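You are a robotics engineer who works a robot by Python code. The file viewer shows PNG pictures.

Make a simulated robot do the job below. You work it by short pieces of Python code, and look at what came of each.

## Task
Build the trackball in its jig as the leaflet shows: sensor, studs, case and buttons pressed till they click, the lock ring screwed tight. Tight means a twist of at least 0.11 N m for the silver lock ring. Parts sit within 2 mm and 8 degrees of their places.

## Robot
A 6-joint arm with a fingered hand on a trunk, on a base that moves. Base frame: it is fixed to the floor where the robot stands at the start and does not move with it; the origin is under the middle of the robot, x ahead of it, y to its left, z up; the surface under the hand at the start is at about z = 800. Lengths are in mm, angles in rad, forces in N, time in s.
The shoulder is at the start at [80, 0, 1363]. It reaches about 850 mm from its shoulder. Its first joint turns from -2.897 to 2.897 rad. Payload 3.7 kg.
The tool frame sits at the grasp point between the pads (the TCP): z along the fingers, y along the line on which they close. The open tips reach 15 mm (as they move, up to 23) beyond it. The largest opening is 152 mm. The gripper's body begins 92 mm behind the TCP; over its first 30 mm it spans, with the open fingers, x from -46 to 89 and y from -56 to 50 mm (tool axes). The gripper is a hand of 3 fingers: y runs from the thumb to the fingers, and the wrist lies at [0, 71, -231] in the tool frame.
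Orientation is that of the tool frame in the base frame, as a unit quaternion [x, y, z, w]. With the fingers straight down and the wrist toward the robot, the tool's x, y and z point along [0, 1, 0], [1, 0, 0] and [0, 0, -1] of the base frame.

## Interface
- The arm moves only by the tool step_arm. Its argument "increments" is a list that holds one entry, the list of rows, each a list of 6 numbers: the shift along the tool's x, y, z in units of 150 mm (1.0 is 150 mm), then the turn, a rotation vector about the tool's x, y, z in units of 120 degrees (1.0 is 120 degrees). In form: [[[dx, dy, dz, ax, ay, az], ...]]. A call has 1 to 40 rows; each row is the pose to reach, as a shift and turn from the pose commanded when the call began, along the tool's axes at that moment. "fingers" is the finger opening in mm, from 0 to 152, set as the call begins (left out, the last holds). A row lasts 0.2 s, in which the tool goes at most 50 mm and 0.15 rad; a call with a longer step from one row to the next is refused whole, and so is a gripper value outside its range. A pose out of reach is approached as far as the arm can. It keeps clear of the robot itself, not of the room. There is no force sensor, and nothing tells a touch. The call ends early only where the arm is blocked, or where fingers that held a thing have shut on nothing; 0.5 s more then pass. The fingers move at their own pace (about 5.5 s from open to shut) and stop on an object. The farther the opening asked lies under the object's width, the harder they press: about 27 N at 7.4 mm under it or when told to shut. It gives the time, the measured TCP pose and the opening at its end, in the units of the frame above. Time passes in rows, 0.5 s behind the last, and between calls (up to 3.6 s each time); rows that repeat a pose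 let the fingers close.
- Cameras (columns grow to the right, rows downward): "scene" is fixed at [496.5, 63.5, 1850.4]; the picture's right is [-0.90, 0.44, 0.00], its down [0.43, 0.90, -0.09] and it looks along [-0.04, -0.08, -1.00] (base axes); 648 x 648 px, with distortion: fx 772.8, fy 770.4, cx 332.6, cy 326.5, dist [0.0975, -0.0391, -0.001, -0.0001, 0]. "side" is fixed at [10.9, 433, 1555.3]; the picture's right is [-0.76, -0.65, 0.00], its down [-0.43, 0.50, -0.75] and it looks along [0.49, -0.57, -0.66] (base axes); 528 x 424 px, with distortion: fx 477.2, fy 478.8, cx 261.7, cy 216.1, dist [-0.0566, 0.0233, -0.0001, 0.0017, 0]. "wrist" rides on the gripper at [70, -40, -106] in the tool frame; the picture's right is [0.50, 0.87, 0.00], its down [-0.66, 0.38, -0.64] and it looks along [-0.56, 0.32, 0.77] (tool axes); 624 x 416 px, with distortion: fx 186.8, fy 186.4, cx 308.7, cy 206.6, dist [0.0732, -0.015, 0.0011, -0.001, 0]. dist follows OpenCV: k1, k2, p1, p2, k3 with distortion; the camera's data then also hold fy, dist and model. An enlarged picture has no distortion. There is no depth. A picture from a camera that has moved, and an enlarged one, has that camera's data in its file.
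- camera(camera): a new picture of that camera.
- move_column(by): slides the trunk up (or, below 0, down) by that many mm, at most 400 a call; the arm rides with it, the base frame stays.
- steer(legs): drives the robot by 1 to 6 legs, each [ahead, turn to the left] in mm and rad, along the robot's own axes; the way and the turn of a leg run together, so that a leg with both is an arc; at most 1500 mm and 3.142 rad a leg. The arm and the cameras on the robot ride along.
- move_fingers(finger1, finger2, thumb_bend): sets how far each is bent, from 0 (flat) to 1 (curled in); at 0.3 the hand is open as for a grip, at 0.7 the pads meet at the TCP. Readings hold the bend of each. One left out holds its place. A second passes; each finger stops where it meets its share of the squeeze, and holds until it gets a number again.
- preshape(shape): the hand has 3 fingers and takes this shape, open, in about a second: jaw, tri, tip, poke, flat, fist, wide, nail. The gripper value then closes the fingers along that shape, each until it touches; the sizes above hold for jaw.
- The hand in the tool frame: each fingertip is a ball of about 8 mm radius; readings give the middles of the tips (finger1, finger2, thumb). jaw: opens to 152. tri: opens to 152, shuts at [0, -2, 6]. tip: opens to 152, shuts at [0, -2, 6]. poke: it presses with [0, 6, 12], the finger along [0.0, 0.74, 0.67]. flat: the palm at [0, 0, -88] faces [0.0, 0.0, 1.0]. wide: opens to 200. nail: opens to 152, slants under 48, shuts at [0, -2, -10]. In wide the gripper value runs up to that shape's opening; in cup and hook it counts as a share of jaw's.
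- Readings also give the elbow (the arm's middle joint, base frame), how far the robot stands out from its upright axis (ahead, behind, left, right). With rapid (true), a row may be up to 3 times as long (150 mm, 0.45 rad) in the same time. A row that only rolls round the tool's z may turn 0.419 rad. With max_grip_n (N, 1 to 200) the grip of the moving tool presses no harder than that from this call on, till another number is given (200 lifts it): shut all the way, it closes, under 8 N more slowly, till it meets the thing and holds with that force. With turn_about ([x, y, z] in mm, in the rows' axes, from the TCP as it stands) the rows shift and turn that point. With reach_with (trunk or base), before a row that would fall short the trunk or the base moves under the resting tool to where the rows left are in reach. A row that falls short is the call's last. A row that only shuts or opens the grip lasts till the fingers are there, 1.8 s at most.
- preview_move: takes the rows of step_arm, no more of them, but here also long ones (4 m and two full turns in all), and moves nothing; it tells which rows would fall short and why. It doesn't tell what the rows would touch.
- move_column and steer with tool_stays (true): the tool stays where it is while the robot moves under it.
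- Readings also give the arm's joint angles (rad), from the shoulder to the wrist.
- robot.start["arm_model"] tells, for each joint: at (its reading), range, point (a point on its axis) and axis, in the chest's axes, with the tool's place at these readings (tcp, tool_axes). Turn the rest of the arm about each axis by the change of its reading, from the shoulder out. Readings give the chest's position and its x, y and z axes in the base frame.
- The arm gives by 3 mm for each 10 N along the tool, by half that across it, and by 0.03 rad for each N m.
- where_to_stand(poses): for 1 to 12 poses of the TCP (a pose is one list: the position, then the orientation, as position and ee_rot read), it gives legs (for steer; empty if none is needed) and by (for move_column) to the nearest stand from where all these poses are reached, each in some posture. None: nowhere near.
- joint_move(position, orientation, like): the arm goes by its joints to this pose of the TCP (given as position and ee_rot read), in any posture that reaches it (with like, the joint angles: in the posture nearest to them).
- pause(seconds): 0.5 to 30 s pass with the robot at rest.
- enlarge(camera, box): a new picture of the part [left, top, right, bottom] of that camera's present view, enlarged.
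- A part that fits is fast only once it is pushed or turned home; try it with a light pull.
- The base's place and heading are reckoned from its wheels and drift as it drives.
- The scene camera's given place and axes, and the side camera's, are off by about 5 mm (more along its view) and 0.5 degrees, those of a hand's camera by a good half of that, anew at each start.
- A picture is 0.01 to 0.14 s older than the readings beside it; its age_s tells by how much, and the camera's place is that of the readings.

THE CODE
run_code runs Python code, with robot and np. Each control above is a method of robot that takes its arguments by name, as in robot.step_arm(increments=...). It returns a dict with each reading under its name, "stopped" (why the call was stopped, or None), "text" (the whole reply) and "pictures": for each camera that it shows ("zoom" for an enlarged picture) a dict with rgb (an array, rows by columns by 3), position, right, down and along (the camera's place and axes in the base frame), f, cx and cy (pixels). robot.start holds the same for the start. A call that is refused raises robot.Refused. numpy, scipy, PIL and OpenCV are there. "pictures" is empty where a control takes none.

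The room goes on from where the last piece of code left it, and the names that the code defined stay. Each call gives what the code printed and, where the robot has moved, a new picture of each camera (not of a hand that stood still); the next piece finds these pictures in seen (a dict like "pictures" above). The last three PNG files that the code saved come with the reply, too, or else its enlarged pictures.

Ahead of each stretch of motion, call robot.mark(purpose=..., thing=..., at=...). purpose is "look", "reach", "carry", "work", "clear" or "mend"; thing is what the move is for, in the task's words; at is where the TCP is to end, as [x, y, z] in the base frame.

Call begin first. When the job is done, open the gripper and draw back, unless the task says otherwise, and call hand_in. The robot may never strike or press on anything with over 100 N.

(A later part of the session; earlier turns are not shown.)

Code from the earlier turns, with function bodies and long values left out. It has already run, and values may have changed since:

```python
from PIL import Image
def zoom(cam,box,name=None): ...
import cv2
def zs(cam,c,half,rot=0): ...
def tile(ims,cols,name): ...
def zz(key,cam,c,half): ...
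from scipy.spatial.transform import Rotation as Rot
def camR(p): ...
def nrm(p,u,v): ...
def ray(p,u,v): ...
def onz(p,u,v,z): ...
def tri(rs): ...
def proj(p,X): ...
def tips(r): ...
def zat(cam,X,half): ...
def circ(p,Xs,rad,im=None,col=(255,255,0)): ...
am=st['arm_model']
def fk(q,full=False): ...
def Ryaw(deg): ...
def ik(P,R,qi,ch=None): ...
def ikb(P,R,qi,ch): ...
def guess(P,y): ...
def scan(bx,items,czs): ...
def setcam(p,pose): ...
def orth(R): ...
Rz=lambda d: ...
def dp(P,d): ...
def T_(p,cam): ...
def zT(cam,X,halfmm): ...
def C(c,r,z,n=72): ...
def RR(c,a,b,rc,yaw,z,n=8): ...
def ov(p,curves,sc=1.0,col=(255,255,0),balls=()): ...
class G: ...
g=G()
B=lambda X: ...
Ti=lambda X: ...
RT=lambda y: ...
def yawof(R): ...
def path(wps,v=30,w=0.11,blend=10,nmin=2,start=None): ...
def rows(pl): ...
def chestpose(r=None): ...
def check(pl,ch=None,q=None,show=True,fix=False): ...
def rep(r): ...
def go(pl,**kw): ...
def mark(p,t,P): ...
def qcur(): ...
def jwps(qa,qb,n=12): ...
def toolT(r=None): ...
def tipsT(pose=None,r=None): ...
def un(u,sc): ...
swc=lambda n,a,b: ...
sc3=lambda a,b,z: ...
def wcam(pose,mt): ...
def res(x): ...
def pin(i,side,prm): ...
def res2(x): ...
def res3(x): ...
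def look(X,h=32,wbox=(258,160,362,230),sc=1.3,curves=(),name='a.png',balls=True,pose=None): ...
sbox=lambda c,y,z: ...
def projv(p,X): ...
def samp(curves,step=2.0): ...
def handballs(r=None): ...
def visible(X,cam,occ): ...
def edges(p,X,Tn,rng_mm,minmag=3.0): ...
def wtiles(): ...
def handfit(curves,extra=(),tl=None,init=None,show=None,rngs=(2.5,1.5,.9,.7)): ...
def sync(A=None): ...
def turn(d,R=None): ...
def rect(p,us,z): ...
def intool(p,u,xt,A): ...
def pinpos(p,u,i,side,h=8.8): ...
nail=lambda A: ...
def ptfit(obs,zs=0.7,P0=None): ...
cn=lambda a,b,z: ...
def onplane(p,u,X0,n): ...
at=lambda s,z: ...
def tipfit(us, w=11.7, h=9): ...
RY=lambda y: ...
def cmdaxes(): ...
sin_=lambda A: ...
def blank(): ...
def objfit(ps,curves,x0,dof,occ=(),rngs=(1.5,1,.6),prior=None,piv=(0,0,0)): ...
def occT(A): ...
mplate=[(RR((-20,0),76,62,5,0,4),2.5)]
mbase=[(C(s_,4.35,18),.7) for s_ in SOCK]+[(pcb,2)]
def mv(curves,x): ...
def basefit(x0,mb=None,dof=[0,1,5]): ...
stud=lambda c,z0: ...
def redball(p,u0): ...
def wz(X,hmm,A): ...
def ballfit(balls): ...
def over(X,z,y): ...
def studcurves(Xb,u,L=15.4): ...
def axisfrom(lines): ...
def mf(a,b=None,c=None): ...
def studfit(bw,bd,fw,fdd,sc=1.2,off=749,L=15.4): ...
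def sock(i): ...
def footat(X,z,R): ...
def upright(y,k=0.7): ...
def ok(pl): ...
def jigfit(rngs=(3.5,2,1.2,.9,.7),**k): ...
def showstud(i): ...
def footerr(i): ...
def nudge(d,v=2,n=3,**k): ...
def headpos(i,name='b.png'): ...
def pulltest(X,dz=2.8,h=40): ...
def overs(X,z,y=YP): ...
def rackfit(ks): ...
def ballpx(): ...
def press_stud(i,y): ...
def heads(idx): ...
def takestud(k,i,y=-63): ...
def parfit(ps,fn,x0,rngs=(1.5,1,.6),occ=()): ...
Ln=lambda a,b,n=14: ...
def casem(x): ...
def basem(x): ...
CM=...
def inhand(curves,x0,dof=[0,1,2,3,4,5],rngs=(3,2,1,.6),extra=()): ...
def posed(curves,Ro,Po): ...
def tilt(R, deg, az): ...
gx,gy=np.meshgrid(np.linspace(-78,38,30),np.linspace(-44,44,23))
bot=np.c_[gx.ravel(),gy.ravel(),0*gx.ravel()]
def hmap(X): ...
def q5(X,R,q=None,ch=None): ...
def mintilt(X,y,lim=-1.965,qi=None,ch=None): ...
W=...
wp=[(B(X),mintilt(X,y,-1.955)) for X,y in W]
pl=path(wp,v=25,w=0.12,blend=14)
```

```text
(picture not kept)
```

```python
def rows(pl):
    out=[];prev=np.zeros(3)
    for P,R in pl:
        v=Rot.from_matrix(g.R.T@R).as_rotvec();n=np.linalg.norm(v)
        if n>1e-6:
            v=min([v*(1+k*2*np.pi/n) for k in(-1,0,1)],key=lambda x:np.linalg.norm(x-prev))
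        prev=v;out.append(list(map(float,np.r_[g.R.T@(P-g.P)/150,v/np.radians(120)])))
    return [out]
mark('carry','case',B([0.5,-0.4,49]))
r=go(ok(path([wp[0]],v=7)))
g.Oc0=g.O
jigfit(show=None)
Ro=g.A[0]@g.O[0];Po=g.A[1]+g.A[0]@g.O[1]
Ro,Po=inhand(CM,np.r_[Po,np.degrees(Rot.from_matrix(Ro).as_rotvec())])
print(g.O[1],g.Oc0[1],np.degrees(Rot.from_matrix(g.O[0]@g.Oc0[0].T).as_rotvec()))
look(Po+[20,0,20],h=80,wbox=(200,10,440,250),curves=posed(CM,Ro,Po),pose=(g.A[1],g.A[0]),balls=False)
```

```text
t 168.3 stopped None | T pos [ -21.51 -183.41   51.23] yaw -99.96 | meas-cmd [-2.2   0.37  0.23] [0.01 0.11 0.04] 
   w 45.4 [0.6, 0.6, 0.58] [[25.1, 13.2, 4.7], [-24.0, 14.1, 4.7], [0.1, -29.6, 4.8]] q [0.925, 0.215, 0.0, 1.264, 0.543, -1.929, 0.929] chest [169.4, -2.0, 1467.3]
hand [ -22.17 -183.31   50.31] yaw -99.8 zaxis(deg) [-0.22  0.03] | -cmd [-2.87  0.39 -0.69] -read [-0.66  0.09 -0.92] [ 0.02  0.11 -0.04] n 198 med 0.09
fit [-0.08  0.2   0.11  0.38  0.25 -0.05] n [115, 161, 154, 173] med 0.1
part [ -21.69 -181.95   13.99] yaw 176.83 up(deg) [-0.23 -0.3 ]
[ 0.39 -1.42 36.31] [ 0.5  -1.24 36.42] [ 0.33 -0.31  0.05]
at 168 s; pictures: scene, wrist, side, a.png
```

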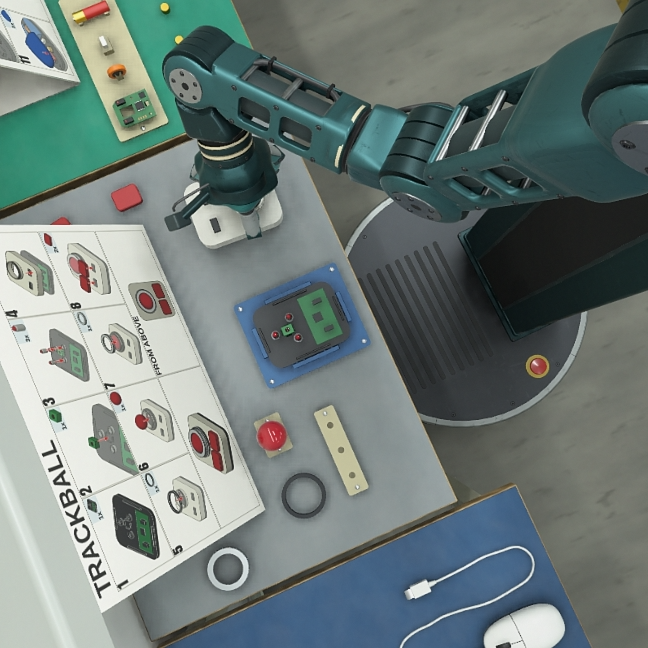

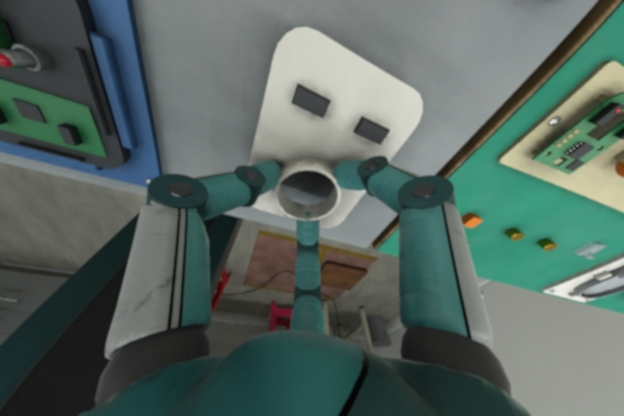

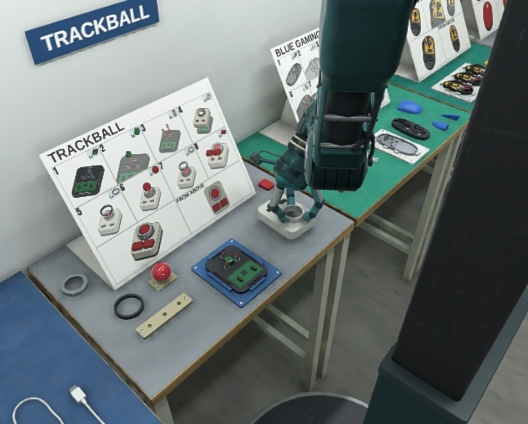

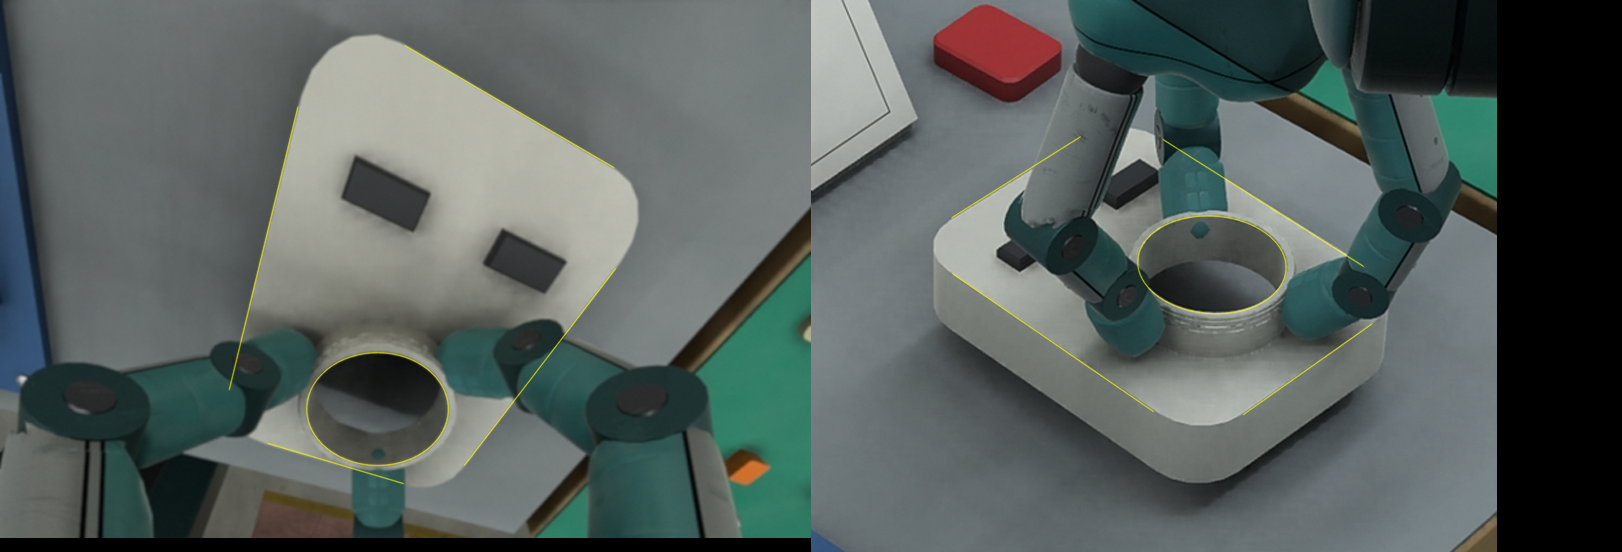

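```python
pl=path(wp[1:],v=25,w=0.12,blend=14)
print(len(pl),[int((lambda X:(X[:,2]-hmap(X)).min())(((bot@g.O[0].T+g.O[1])@R.T+P-g.To)@g.TR)) for P,R in pl])
r=go(ok(pl))
def casefit(show=True,**k):
    jigfit(**k)
    Ro=g.A[0]@g.O[0];Po=g.A[1]+g.A[0]@g.O[1]
    Ro,Po=inhand(CM,np.r_[Po,np.degrees(Rot.from_matrix(Ro).as_rotvec())])
    print('in hand',g.O[1],np.degrees(Rot.from_matrix(g.O[0]@g.Oc0[0].T).as_rotvec()))
    if show:look(np.array([-20,0,25.]),h=85,wbox=(130,0,490,270),curves=posed(CM,Ro,Po)+[c for c,_ in mv(mbase,g.bx)+mplate],pose=(g.A[1],g.A[0]),balls=False)
    return Ro,Po
Ro,Po=casefit(rngs=(5,3.5,2,1.2,.9,.7),init=Ti(np.array(r['position'])))
```

```text
30 [14, 14, 15, 15, 15, 16, 17, 18, 18, 19, 17, 16, 16, 17, 19, 21, 22, 24, 21, 20, 21, 13, 14, 16, 18, 17, 16, 14, 11, 10]
t 174.7 stopped None | T pos [-2.21 -0.18 78.93] yaw 83.38 | meas-cmd [-2.22 -0.1  -0.07] [-0.11  0.01 -0.12] 
   w 44.3 [0.6, 0.6, 0.58] [[25.1, 13.2, 4.7], [-24.0, 14.1, 4.7], [-0.4, -29.0, 7.0]] q [-0.117, -0.077, 0.0, 1.723, -0.693, -1.799, -1.412] chest [169.3, -1.8, 1467.3]
hand [-1.58  2.28 77.31] yaw 83.55 zaxis(deg) [ 0.13 -0.15] | -cmd [-1.58  2.28 -1.69] -read [ 0.63  2.46 -1.61] [-0.04 -0.13 -0.03] n 174 med 0.08
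fit [-0.25  0.4  -0.35  0.97  0.57  0.07] n [104, 162, 155, 175] med 0.1
part [-2.29  1.21 40.65] yaw 0.26 up(deg) [ 0.88 -0.52]
in hand [ 0.68 -1.05 36.67] [-0.57  0.37 -0.02]
at 175 s; pictures: scene, wrist, side, a.png
```

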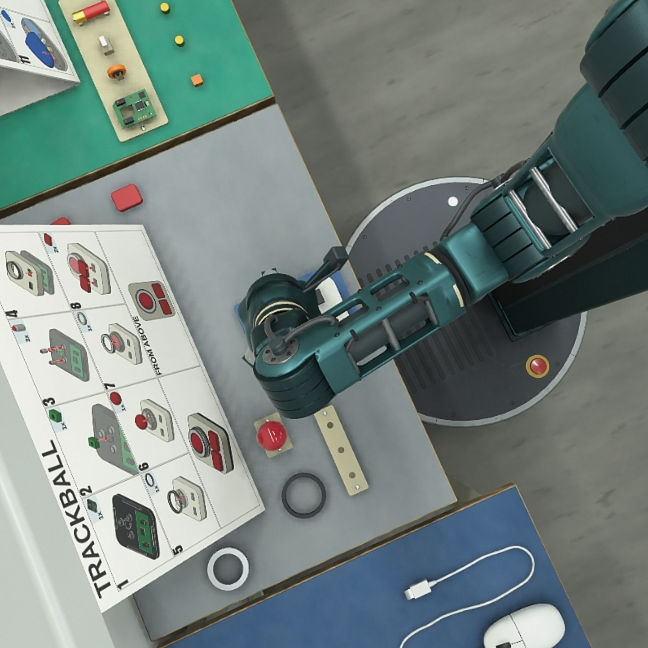

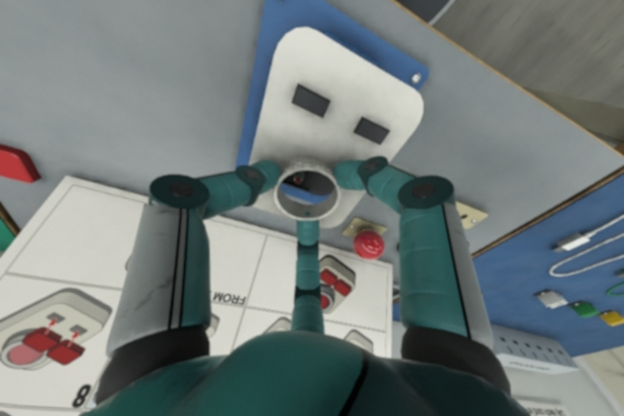

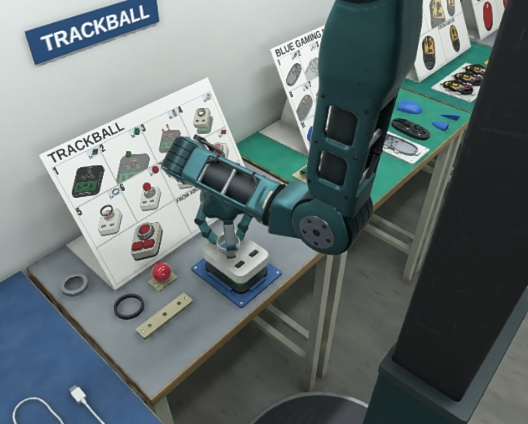

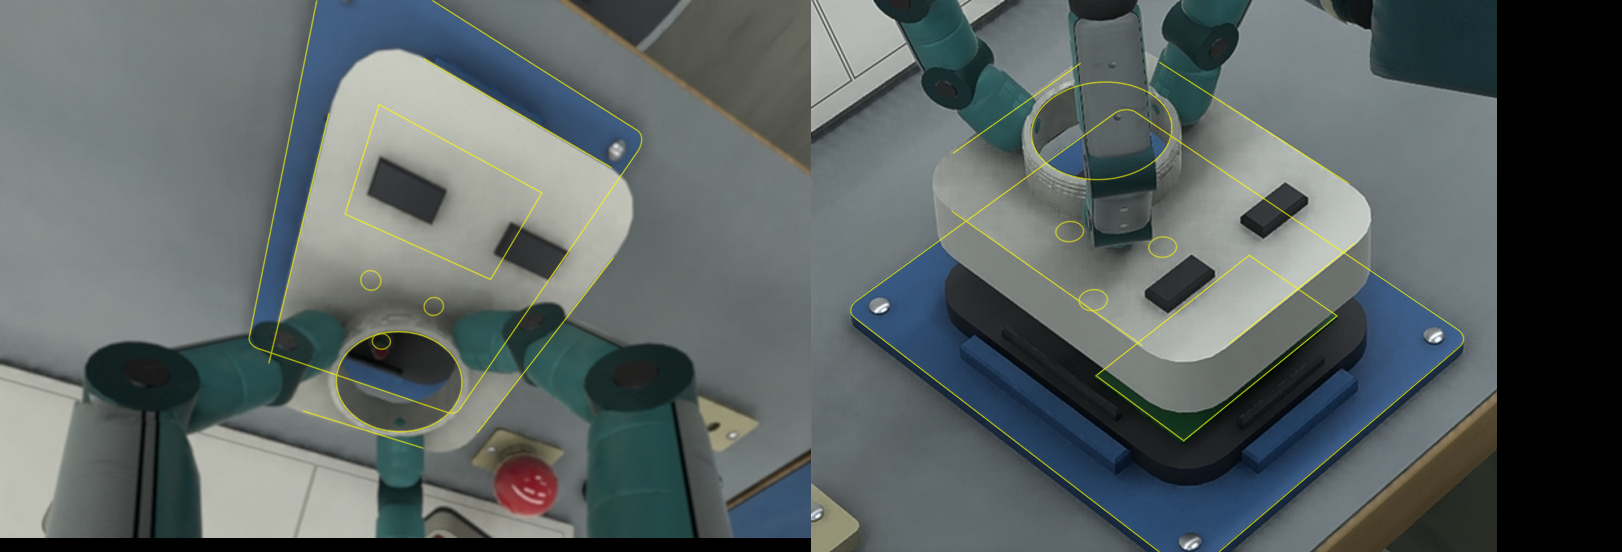

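```python
def aim(Ro,Po,Pt,yawt,gain=1.0,rg=1.0):
    """hand command that takes the held part from (Ro,Po) to Pt, level, at yawt"""
    dR=Rot.from_rotvec(Rot.from_matrix(Rz(yawt)@Ro.T).as_rotvec()*rg).as_matrix()
    d=np.array(Pt,float)-Po;d[:2]*=gain
    Pn=Po+d+dR@(g.A[1]-Po)
    return g.P+g.TR@(Pn-g.A[1]),orth(g.TR@dR@g.TR.T@g.R)
P,R=aim(Ro,Po,[g.bx[0],g.bx[1],19.0],g.bx[5],rg=0.8)
mid=P.copy();mid[2]=g.P[2]-7
r=go(ok(path([(mid,R),(P,R)],v=6,blend=3)))
g.To=g.P-g.TR@(g.A[1]+g.TR.T@(P-g.log[-2][0]))
Ro,Po=casefit()
x=objfit([g.d],[(c,s) for c,(_,s) in zip(posed(CM,Ro,Po),CM)],np.zeros(6),[0,1,5],occT(g.A),piv=Po)
```

```text
t 176.4 stopped None | T pos [ 0.95 -1.86 58.03] yaw 83.38 | meas-cmd [-1.54 -0.36  0.68] [0.18 0.13 0.17] 
   w 44.9 [0.6, 0.6, 0.58] [[25.1, 13.2, 4.7], [-24.0, 14.1, 4.7], [0.0, -30.5, 5.1]] q [-0.113, -0.068, 0.0, 1.637, -0.686, -1.73, -1.36] chest [169.3, -1.8, 1467.3]
hand [ 1.48  0.68 57.13] yaw 83.5 zaxis(deg) [ 0.69 -0.25] | -cmd [ 0.58 -0.15  1.47] -read [2.11 0.26 0.79] [ 0.   -0.13 -0.08] n 153 med 0.1
fit [-0.12 -0.28  0.15 -0.42  0.01  0.03] n [103, 162, 155, 175] med 0.11
part [ 1.   -0.73 20.61] yaw 0.24 up(deg) [ 0.32 -0.01]
in hand [ 0.77 -1.35 36.51] [-0.15  0.34 -0.05]
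fit [-0.24  0.07  0.    0.    0.   -0.26] n [131] med 0.13
at 176 s; pictures: scene, wrist, side, a.png
```

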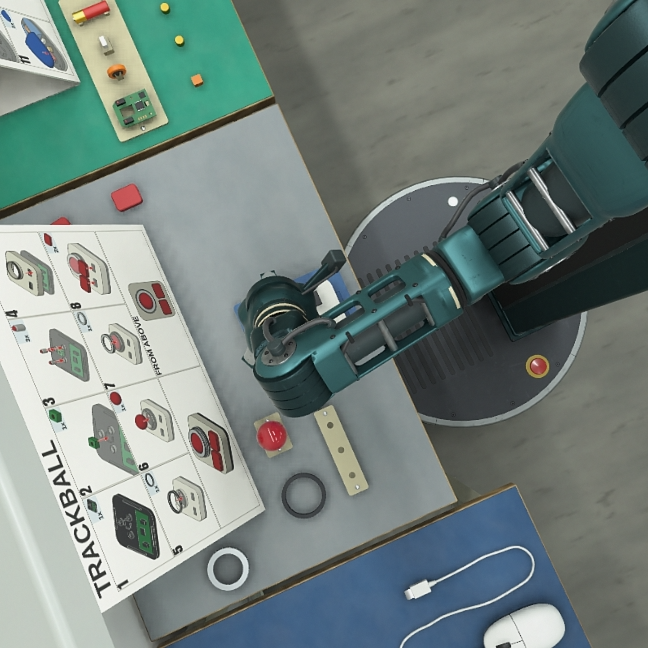

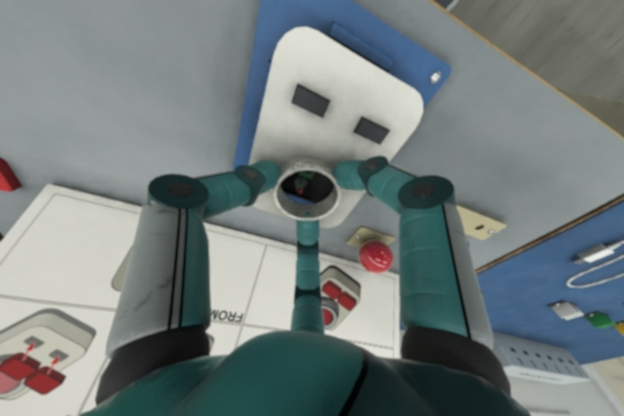

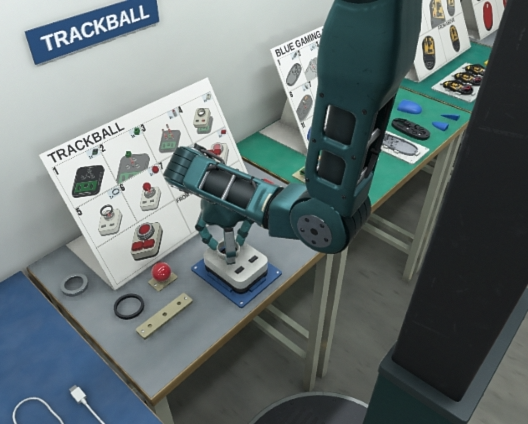

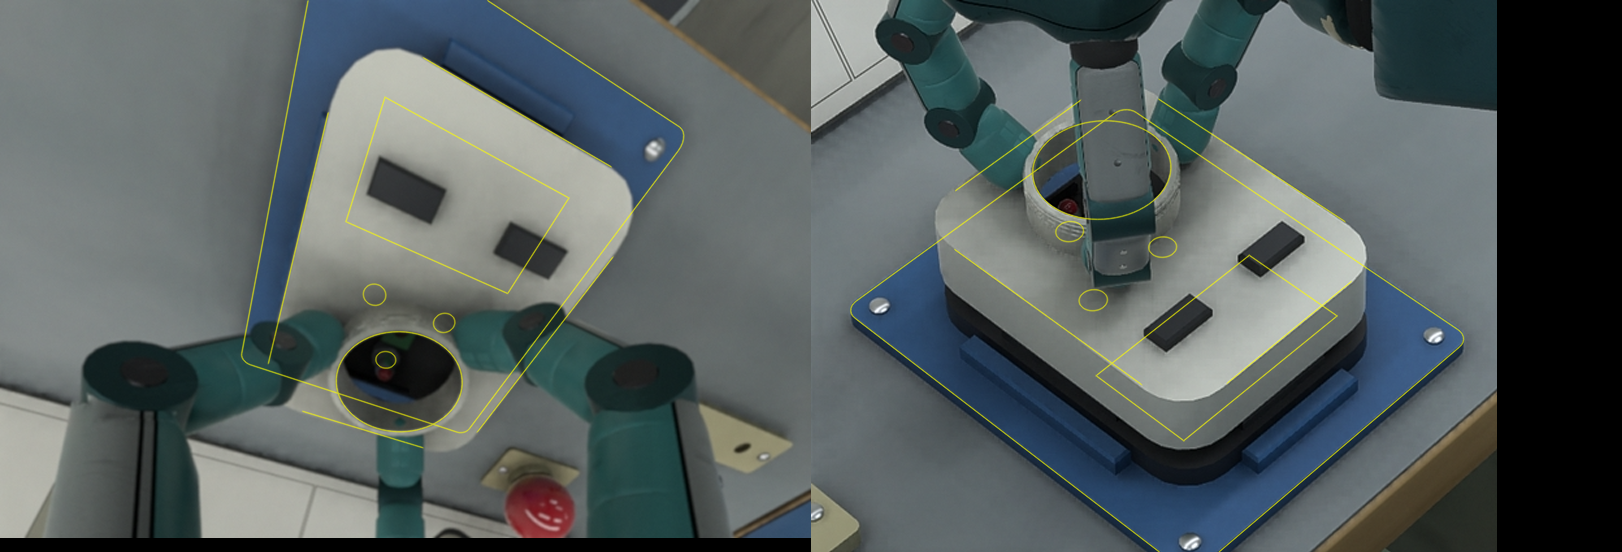

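```python
sync()
r=nudge([-0.25,0.2,-9.0],v=2.5)
Ro,Po=casefit()
x=objfit([g.d],[(c,s) for c,(_,s) in zip(posed(CM,Ro,Po),CM)],np.zeros(6),[0,1,5],occT(g.A),piv=Po)
d2=zT('side',np.array([-60,35,14.]),45);Image.fromarray(np.clip(d2['rgb']*1.5,0,255).astype(np.uint8)).resize((900,900),Image.BICUBIC).save('b.png')
```

```text
t 178.1 stopped None | T pos [-0.99  1.44 50.61] yaw 83.38 | meas-cmd [-2.2   0.63  2.48] [0.18 0.13 0.17] 
   w 45.0 [0.6, 0.6, 0.58] [[25.1, 13.2, 4.7], [-24.0, 14.1, 4.7], [-0.4, -29.4, 5.4]] q [-0.113, -0.065, 0.0, 1.599, -0.682, -1.707, -1.339] chest [168.9, -2.0, 1467.3]
hand [ 0.71  0.96 47.81] yaw 83.4 zaxis(deg) [ 0.42 -0.16] | -cmd [-0.52  0.08 -0.31] -read [ 1.7  -0.48 -2.79] [ 0.09  0.14 -0.18] n 184 med 0.11
fit [-0.06  0.01  0.02  0.12  0.43 -0.04] n [107, 161, 155, 175] med 0.11
part [-0.   -0.38 11.31] yaw 0.1 up(deg) [ 1.03 -0.22]
in hand [ 0.83 -1.34 36.5 ] [-0.22  0.78 -0.01]
fit [ 0.26 -0.28  0.    0.    0.    0.  ] n [135] med 0.2
at 178 s; pictures: scene, wrist, side, a.png, b.png
```

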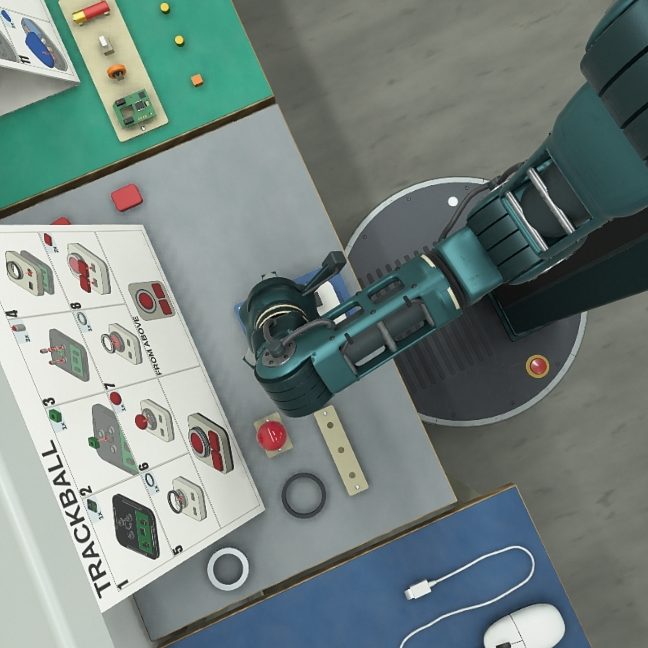

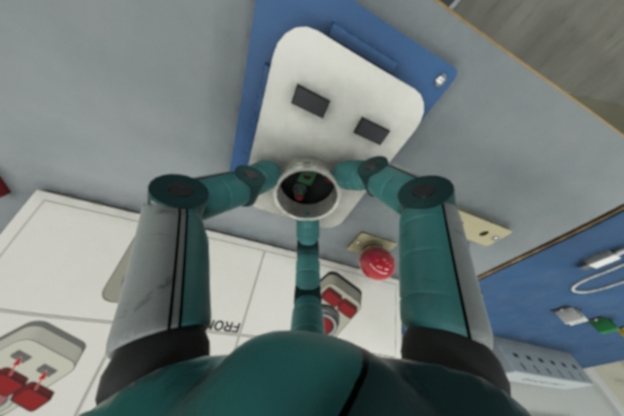

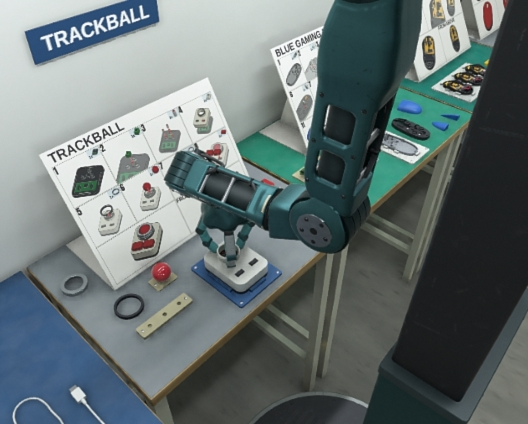

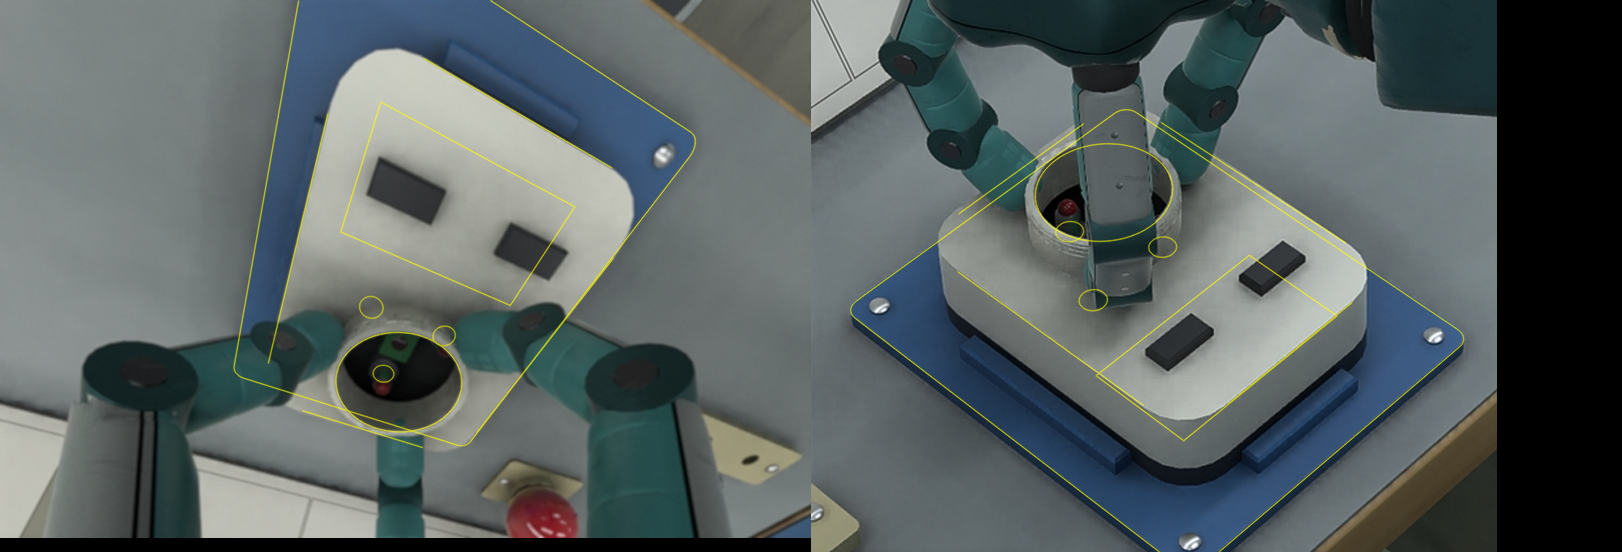

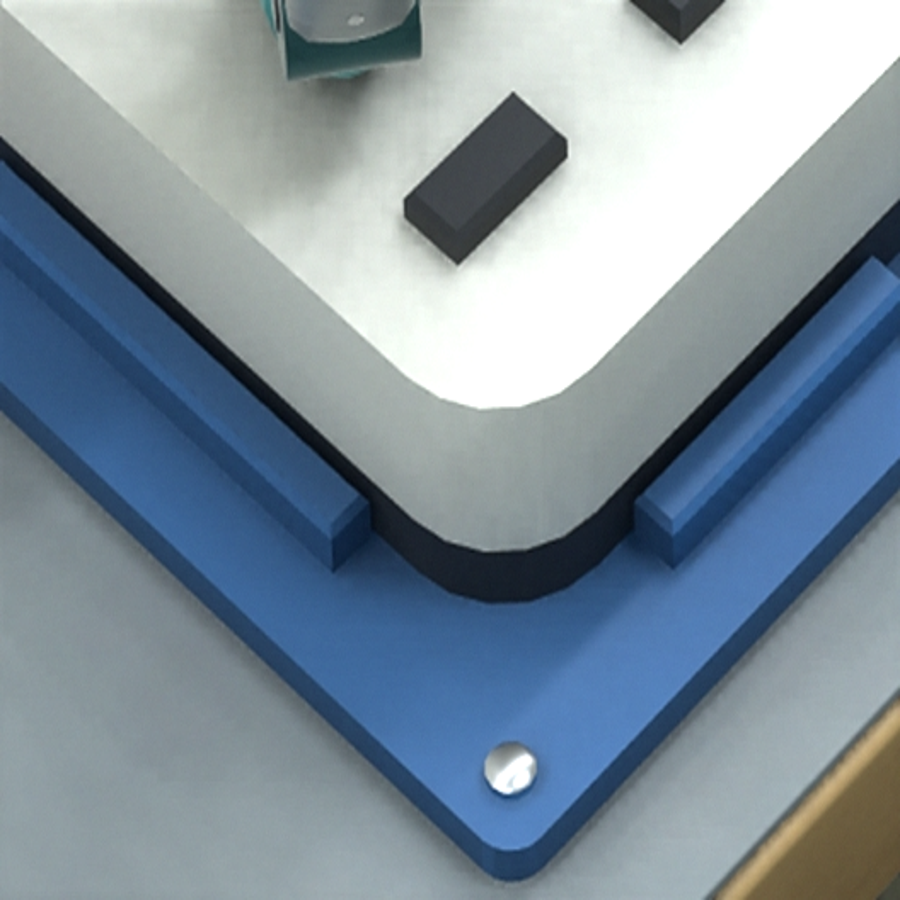

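```python
def casez(tag=''):
    d=zT('side',np.array([-20,0,25.]),75);cu=mv(CM,np.array([.3,-.4,12,0,0,0]))
    print(tag,end=' ');x=objfit([d],cu,np.zeros(6),[2,3,4],occT(g.A),rngs=(2,1.2,.7),piv=(-20,0,34));return d
def diff(da,db,name='a.png',k=1.3,sc=1.6):
    a=cv2.cvtColor(da['rgb'],cv2.COLOR_RGB2GRAY);b=cv2.cvtColor(db['rgb'],cv2.COLOR_RGB2GRAY)
    f=lambda x:np.clip(x*k,0,255).astype(np.uint8)
    tile([ov(db,[],sc),Image.fromarray(cv2.resize(np.dstack([f(a),f(b),f(b)]),None,fx=sc,fy=sc))],2,name)
da=casez('before');dca=d2
mark('work','case',g.P-[0,0,2])
r=nudge([0,0,-10.5],v=2.5)
Ro,Po=casefit(init=g.A[1]-[0,0,2])
db=casez('pressed');dcb=zT('side',np.array([-60,35,14.]),45);diff(dca,dcb,'b.png')
```

```text
before fit [ 0.    0.    0.44 -0.24  0.74  0.  ] n [136] med 0.13
t 179.7 stopped None | T pos [ 0.16 -0.02 48.01] yaw 83.15 | meas-cmd [-1.1  -0.87 10.38] [-0.28  0.17 -0.06] 
   w 46.9 [0.6, 0.6, 0.58] [[25.3, 13.7, 3.6], [-24.0, 14.1, 4.7], [-0.4, -29.4, 5.4]] q [-0.115, -0.058, 0.0, 1.583, -0.686, -1.702, -1.332] chest [164.3, 0.0, 1467.4]
hand [ 0.84  0.96 46.83] yaw 83.33 zaxis(deg) [ 0.58 -0.57] | -cmd [-0.39  0.08  9.2 ] -read [ 0.68  0.99 -1.18] [ 0.14 -0.04 -0.02] n 181 med 0.09
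fit [-0.24  0.18  1.04  0.09  0.2   0.07] n [119, 164, 158, 178] med 0.12
part [-0.01 -0.46 11.38] yaw 0.09 up(deg) [1.06 0.09]
in hand [ 1.08 -1.2  35.45] [-0.29  0.99 -0.08]
pressed fit [ 0.    0.    0.23 -0.39  0.85  0.  ] n [140] med 0.12
at 180 s; pictures: scene, wrist, side, a.png, b.png
```

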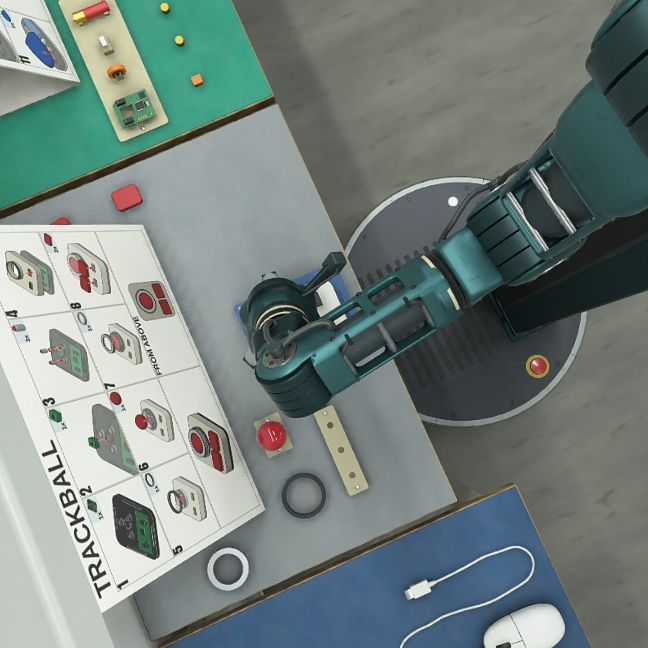

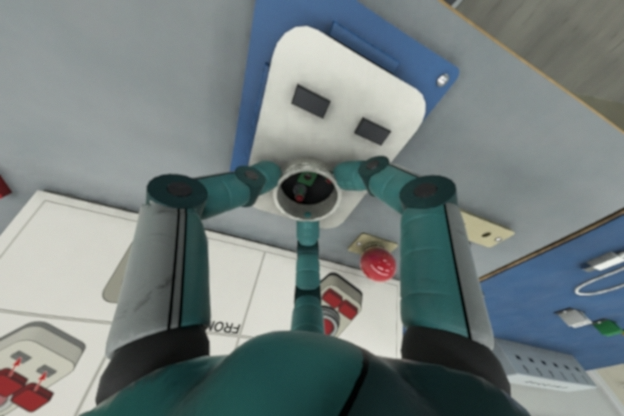

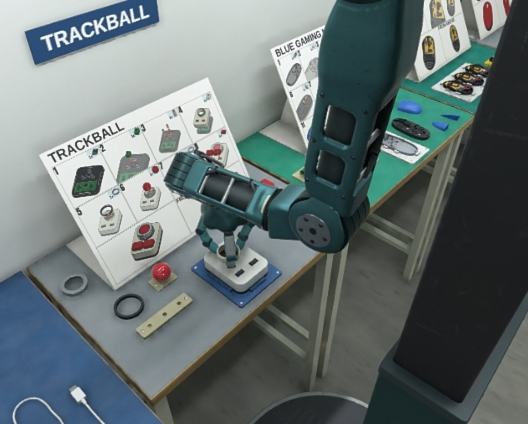

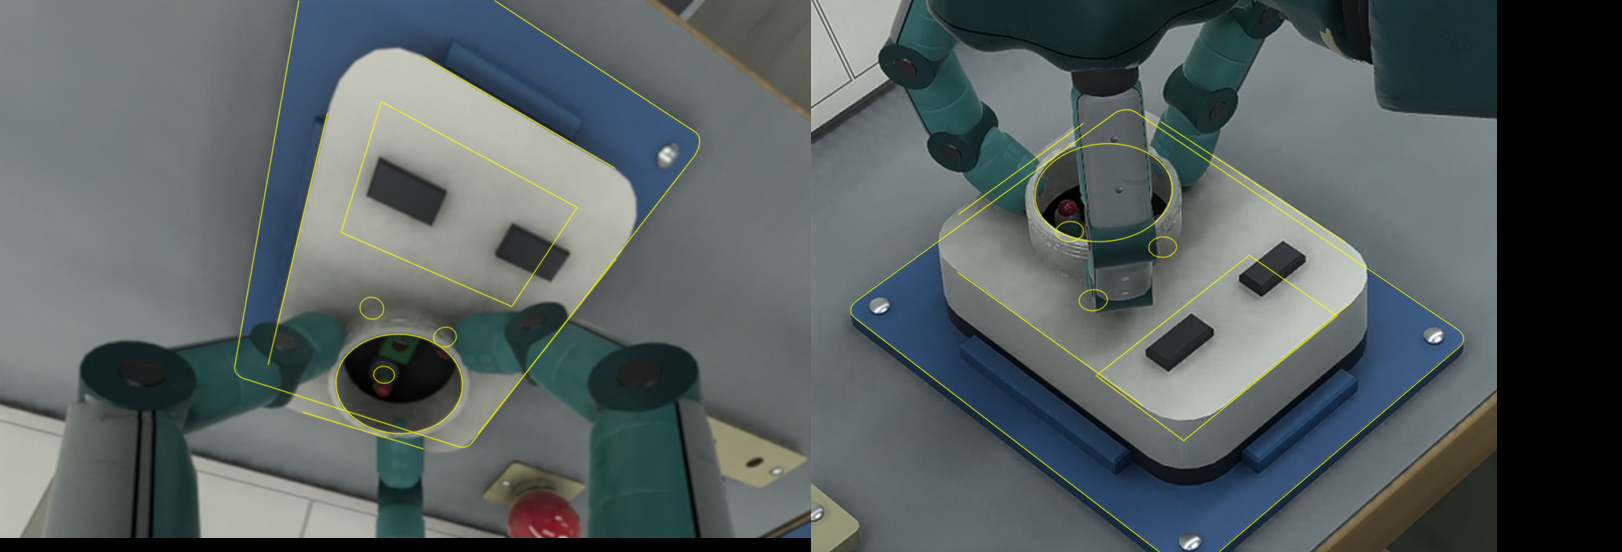

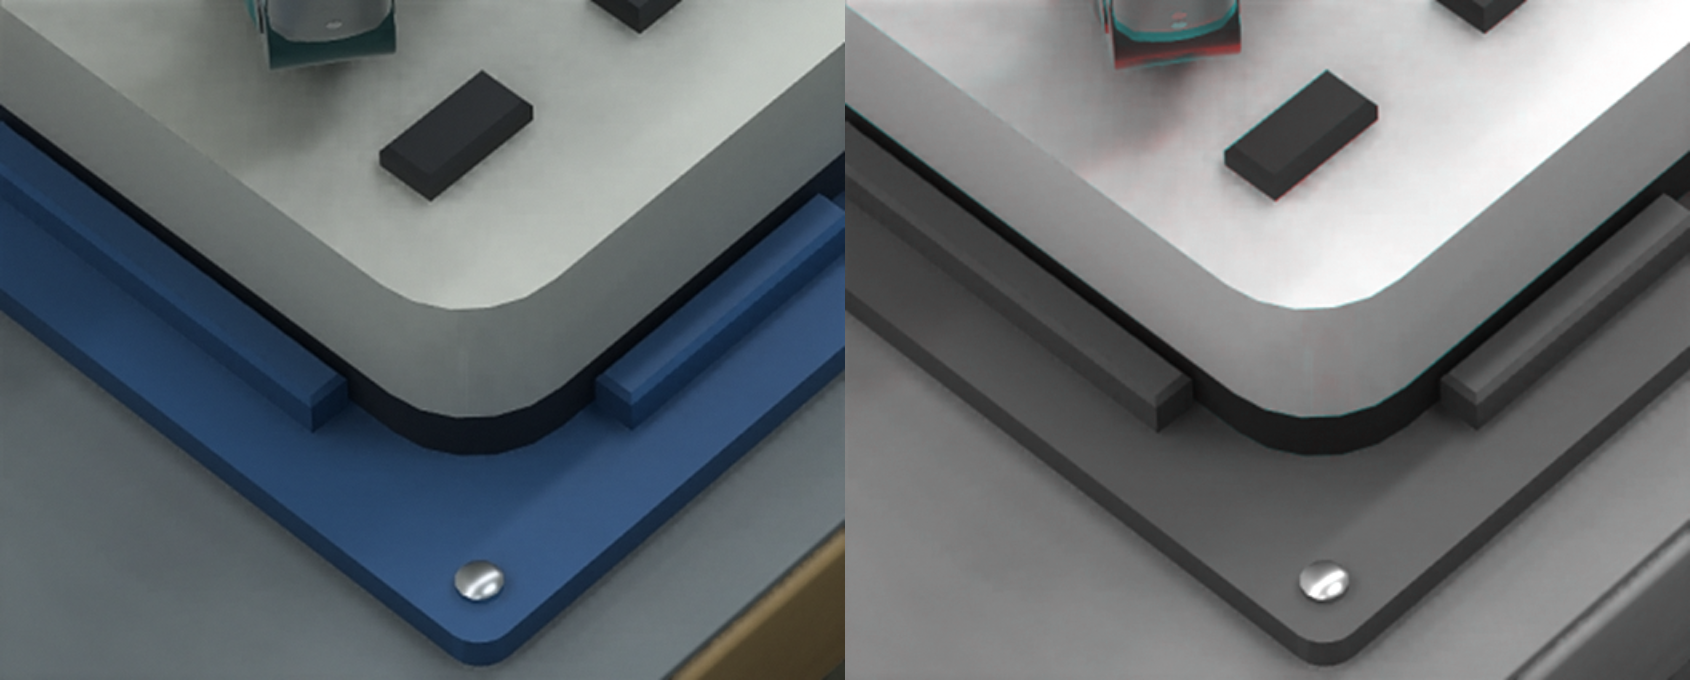

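```python
def seam(name='a.png'):
    ims=[]
    for X in([30,38,10],[-72,38,10],[-74,-36,10]):
        d=zT('side',np.array(X,float),20);d=dict(d);d['rgb']=(255*(d['rgb']/255.)**0.5).astype(np.uint8)
        sc=560/d['rgb'].shape[0]
        ims.append(ov(d,[],sc));ims.append(ov(d,[RR((-20+g.bx[0],g.bx[1]),58,44,16,0,z) for z in(4,12)],sc))
    tile(ims[::2]+ims[1::2],3,name)
seam()
```

```text
at 180 s; pictures: none, as the robot has not moved
```

```python
import os
print(os.getcwd(),os.path.getsize('a.png'),Image.open('a.png').size)
seam('s.png');print(os.path.getsize('s.png'))
```

```text
/workdir/runs/start0 2041737 (2088, 1120)
2042387
at 180 s; pictures: none, as the robot has not moved
```

```python
im=Image.open('s.png');im.crop((0,0,2088,560)).save('a.png');im.crop((0,560,2088,1120)).save('b.png')
```

```text
at 180 s; pictures: none, as the robot has not moved
```

```python
im=Image.open('s.png');im.resize((1680,901),Image.BICUBIC).save('a.png')
_tile=tile
def tile(ims,cols,name):
    _tile(ims,cols,name);im=Image.open(name)
    if max(im.size)>1800:
        k=1800/max(im.size);im.resize((int(im.size[0]*k),int(im.size[1]*k)),Image.LANCZOS).save(name)
```

```text
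at 180 s; pictures: a.png
```

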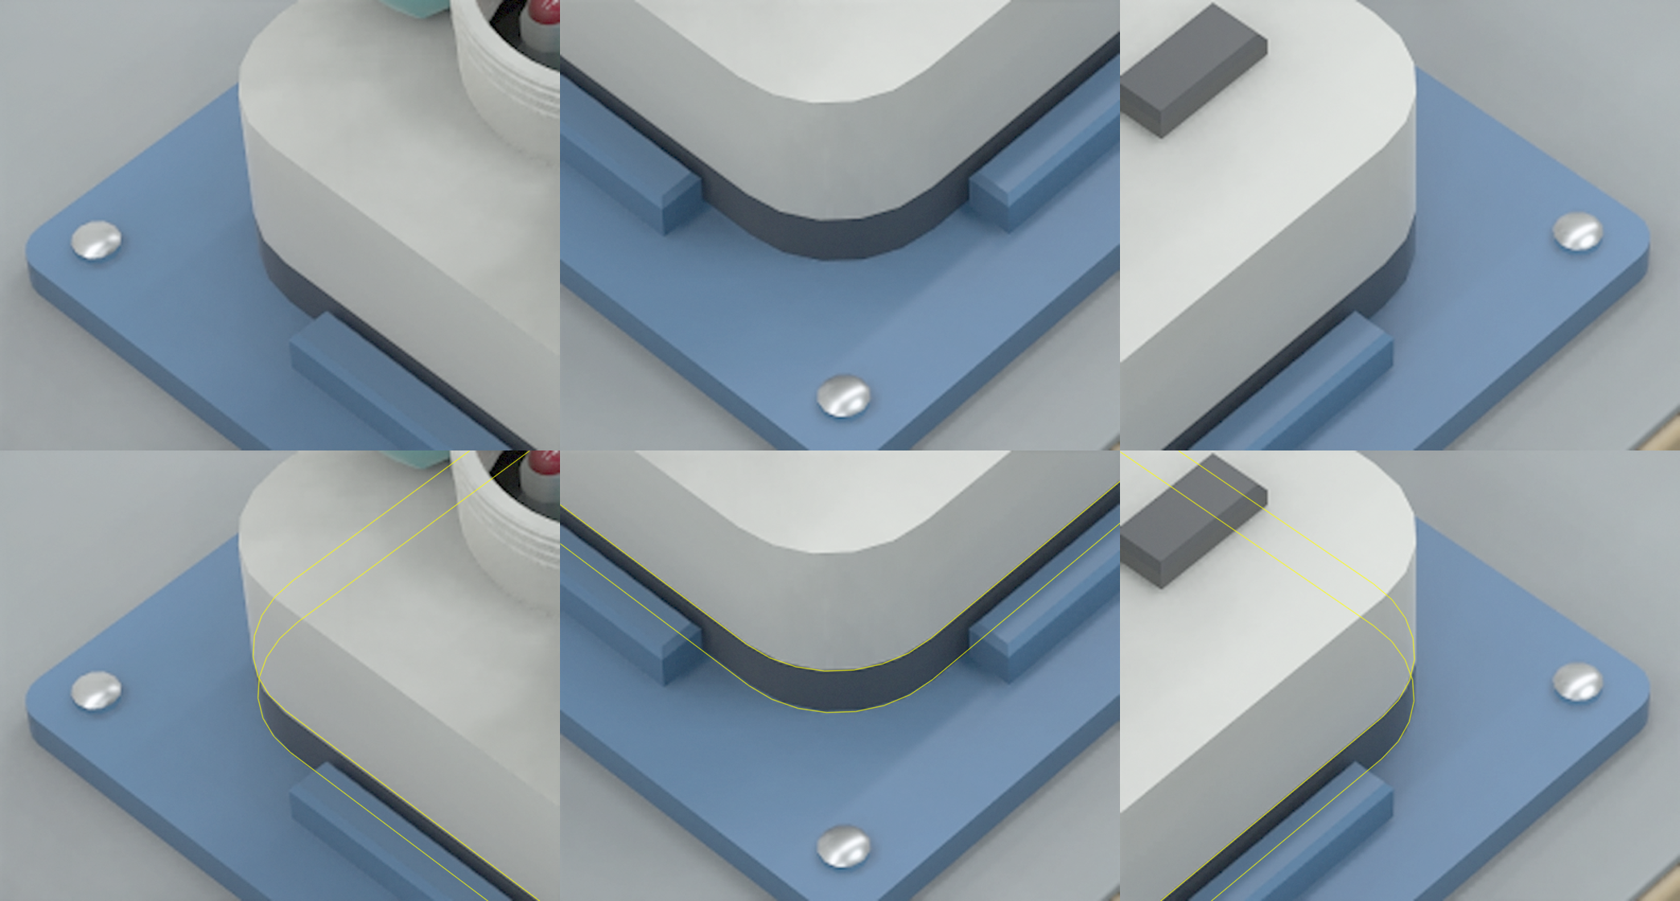

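```python
dca=zT('side',np.array([-60,35,14.]),45)
mark('work','case',g.P+[0,0,12])
r=nudge([0,0,12.0],v=3.5)
dcb=zT('side',np.array([-60,35,14.]),45);diff(dca,dcb,'b.png',k=2.2)
Ro,Po=casefit(init=g.A[1]+[0,0,2.8],show=False);seam()
```

```text
t 181.3 stopped None | T pos [-0.25  0.46 49.41] yaw 83.27 | meas-cmd [-1.5  -0.37 -0.22] [0.06 0.14 0.06] 
   w 45.6 [0.6, 0.6, 0.58] [[25.2, 14.2, 5.2], [-24.0, 14.1, 4.7], [-0.4, -29.4, 5.4]] q [-0.113, -0.065, 0.0, 1.6, -0.682, -1.707, -1.339] chest [168.4, 0.0, 1468.3]
hand [ 0.62  0.73 47.59] yaw 83.32 zaxis(deg) [ 0.46 -0.25] | -cmd [-0.6  -0.15 -2.04] -read [ 0.88  0.27 -1.82] [ 0.11  0.1  -0.14] n 189 med 0.09
fit [ 0.16  0.09 -0.91  0.12 -0.27  0.14] n [109, 167, 159, 179] med 0.11
part [-0.15 -0.4  11.23] yaw 0.24 up(deg) [ 0.92 -0.34]
in hand [ 0.94 -1.09 36.36] [-0.44  0.74 -0.22]
at 181 s; pictures: scene, wrist, side, b.png, a.png
```

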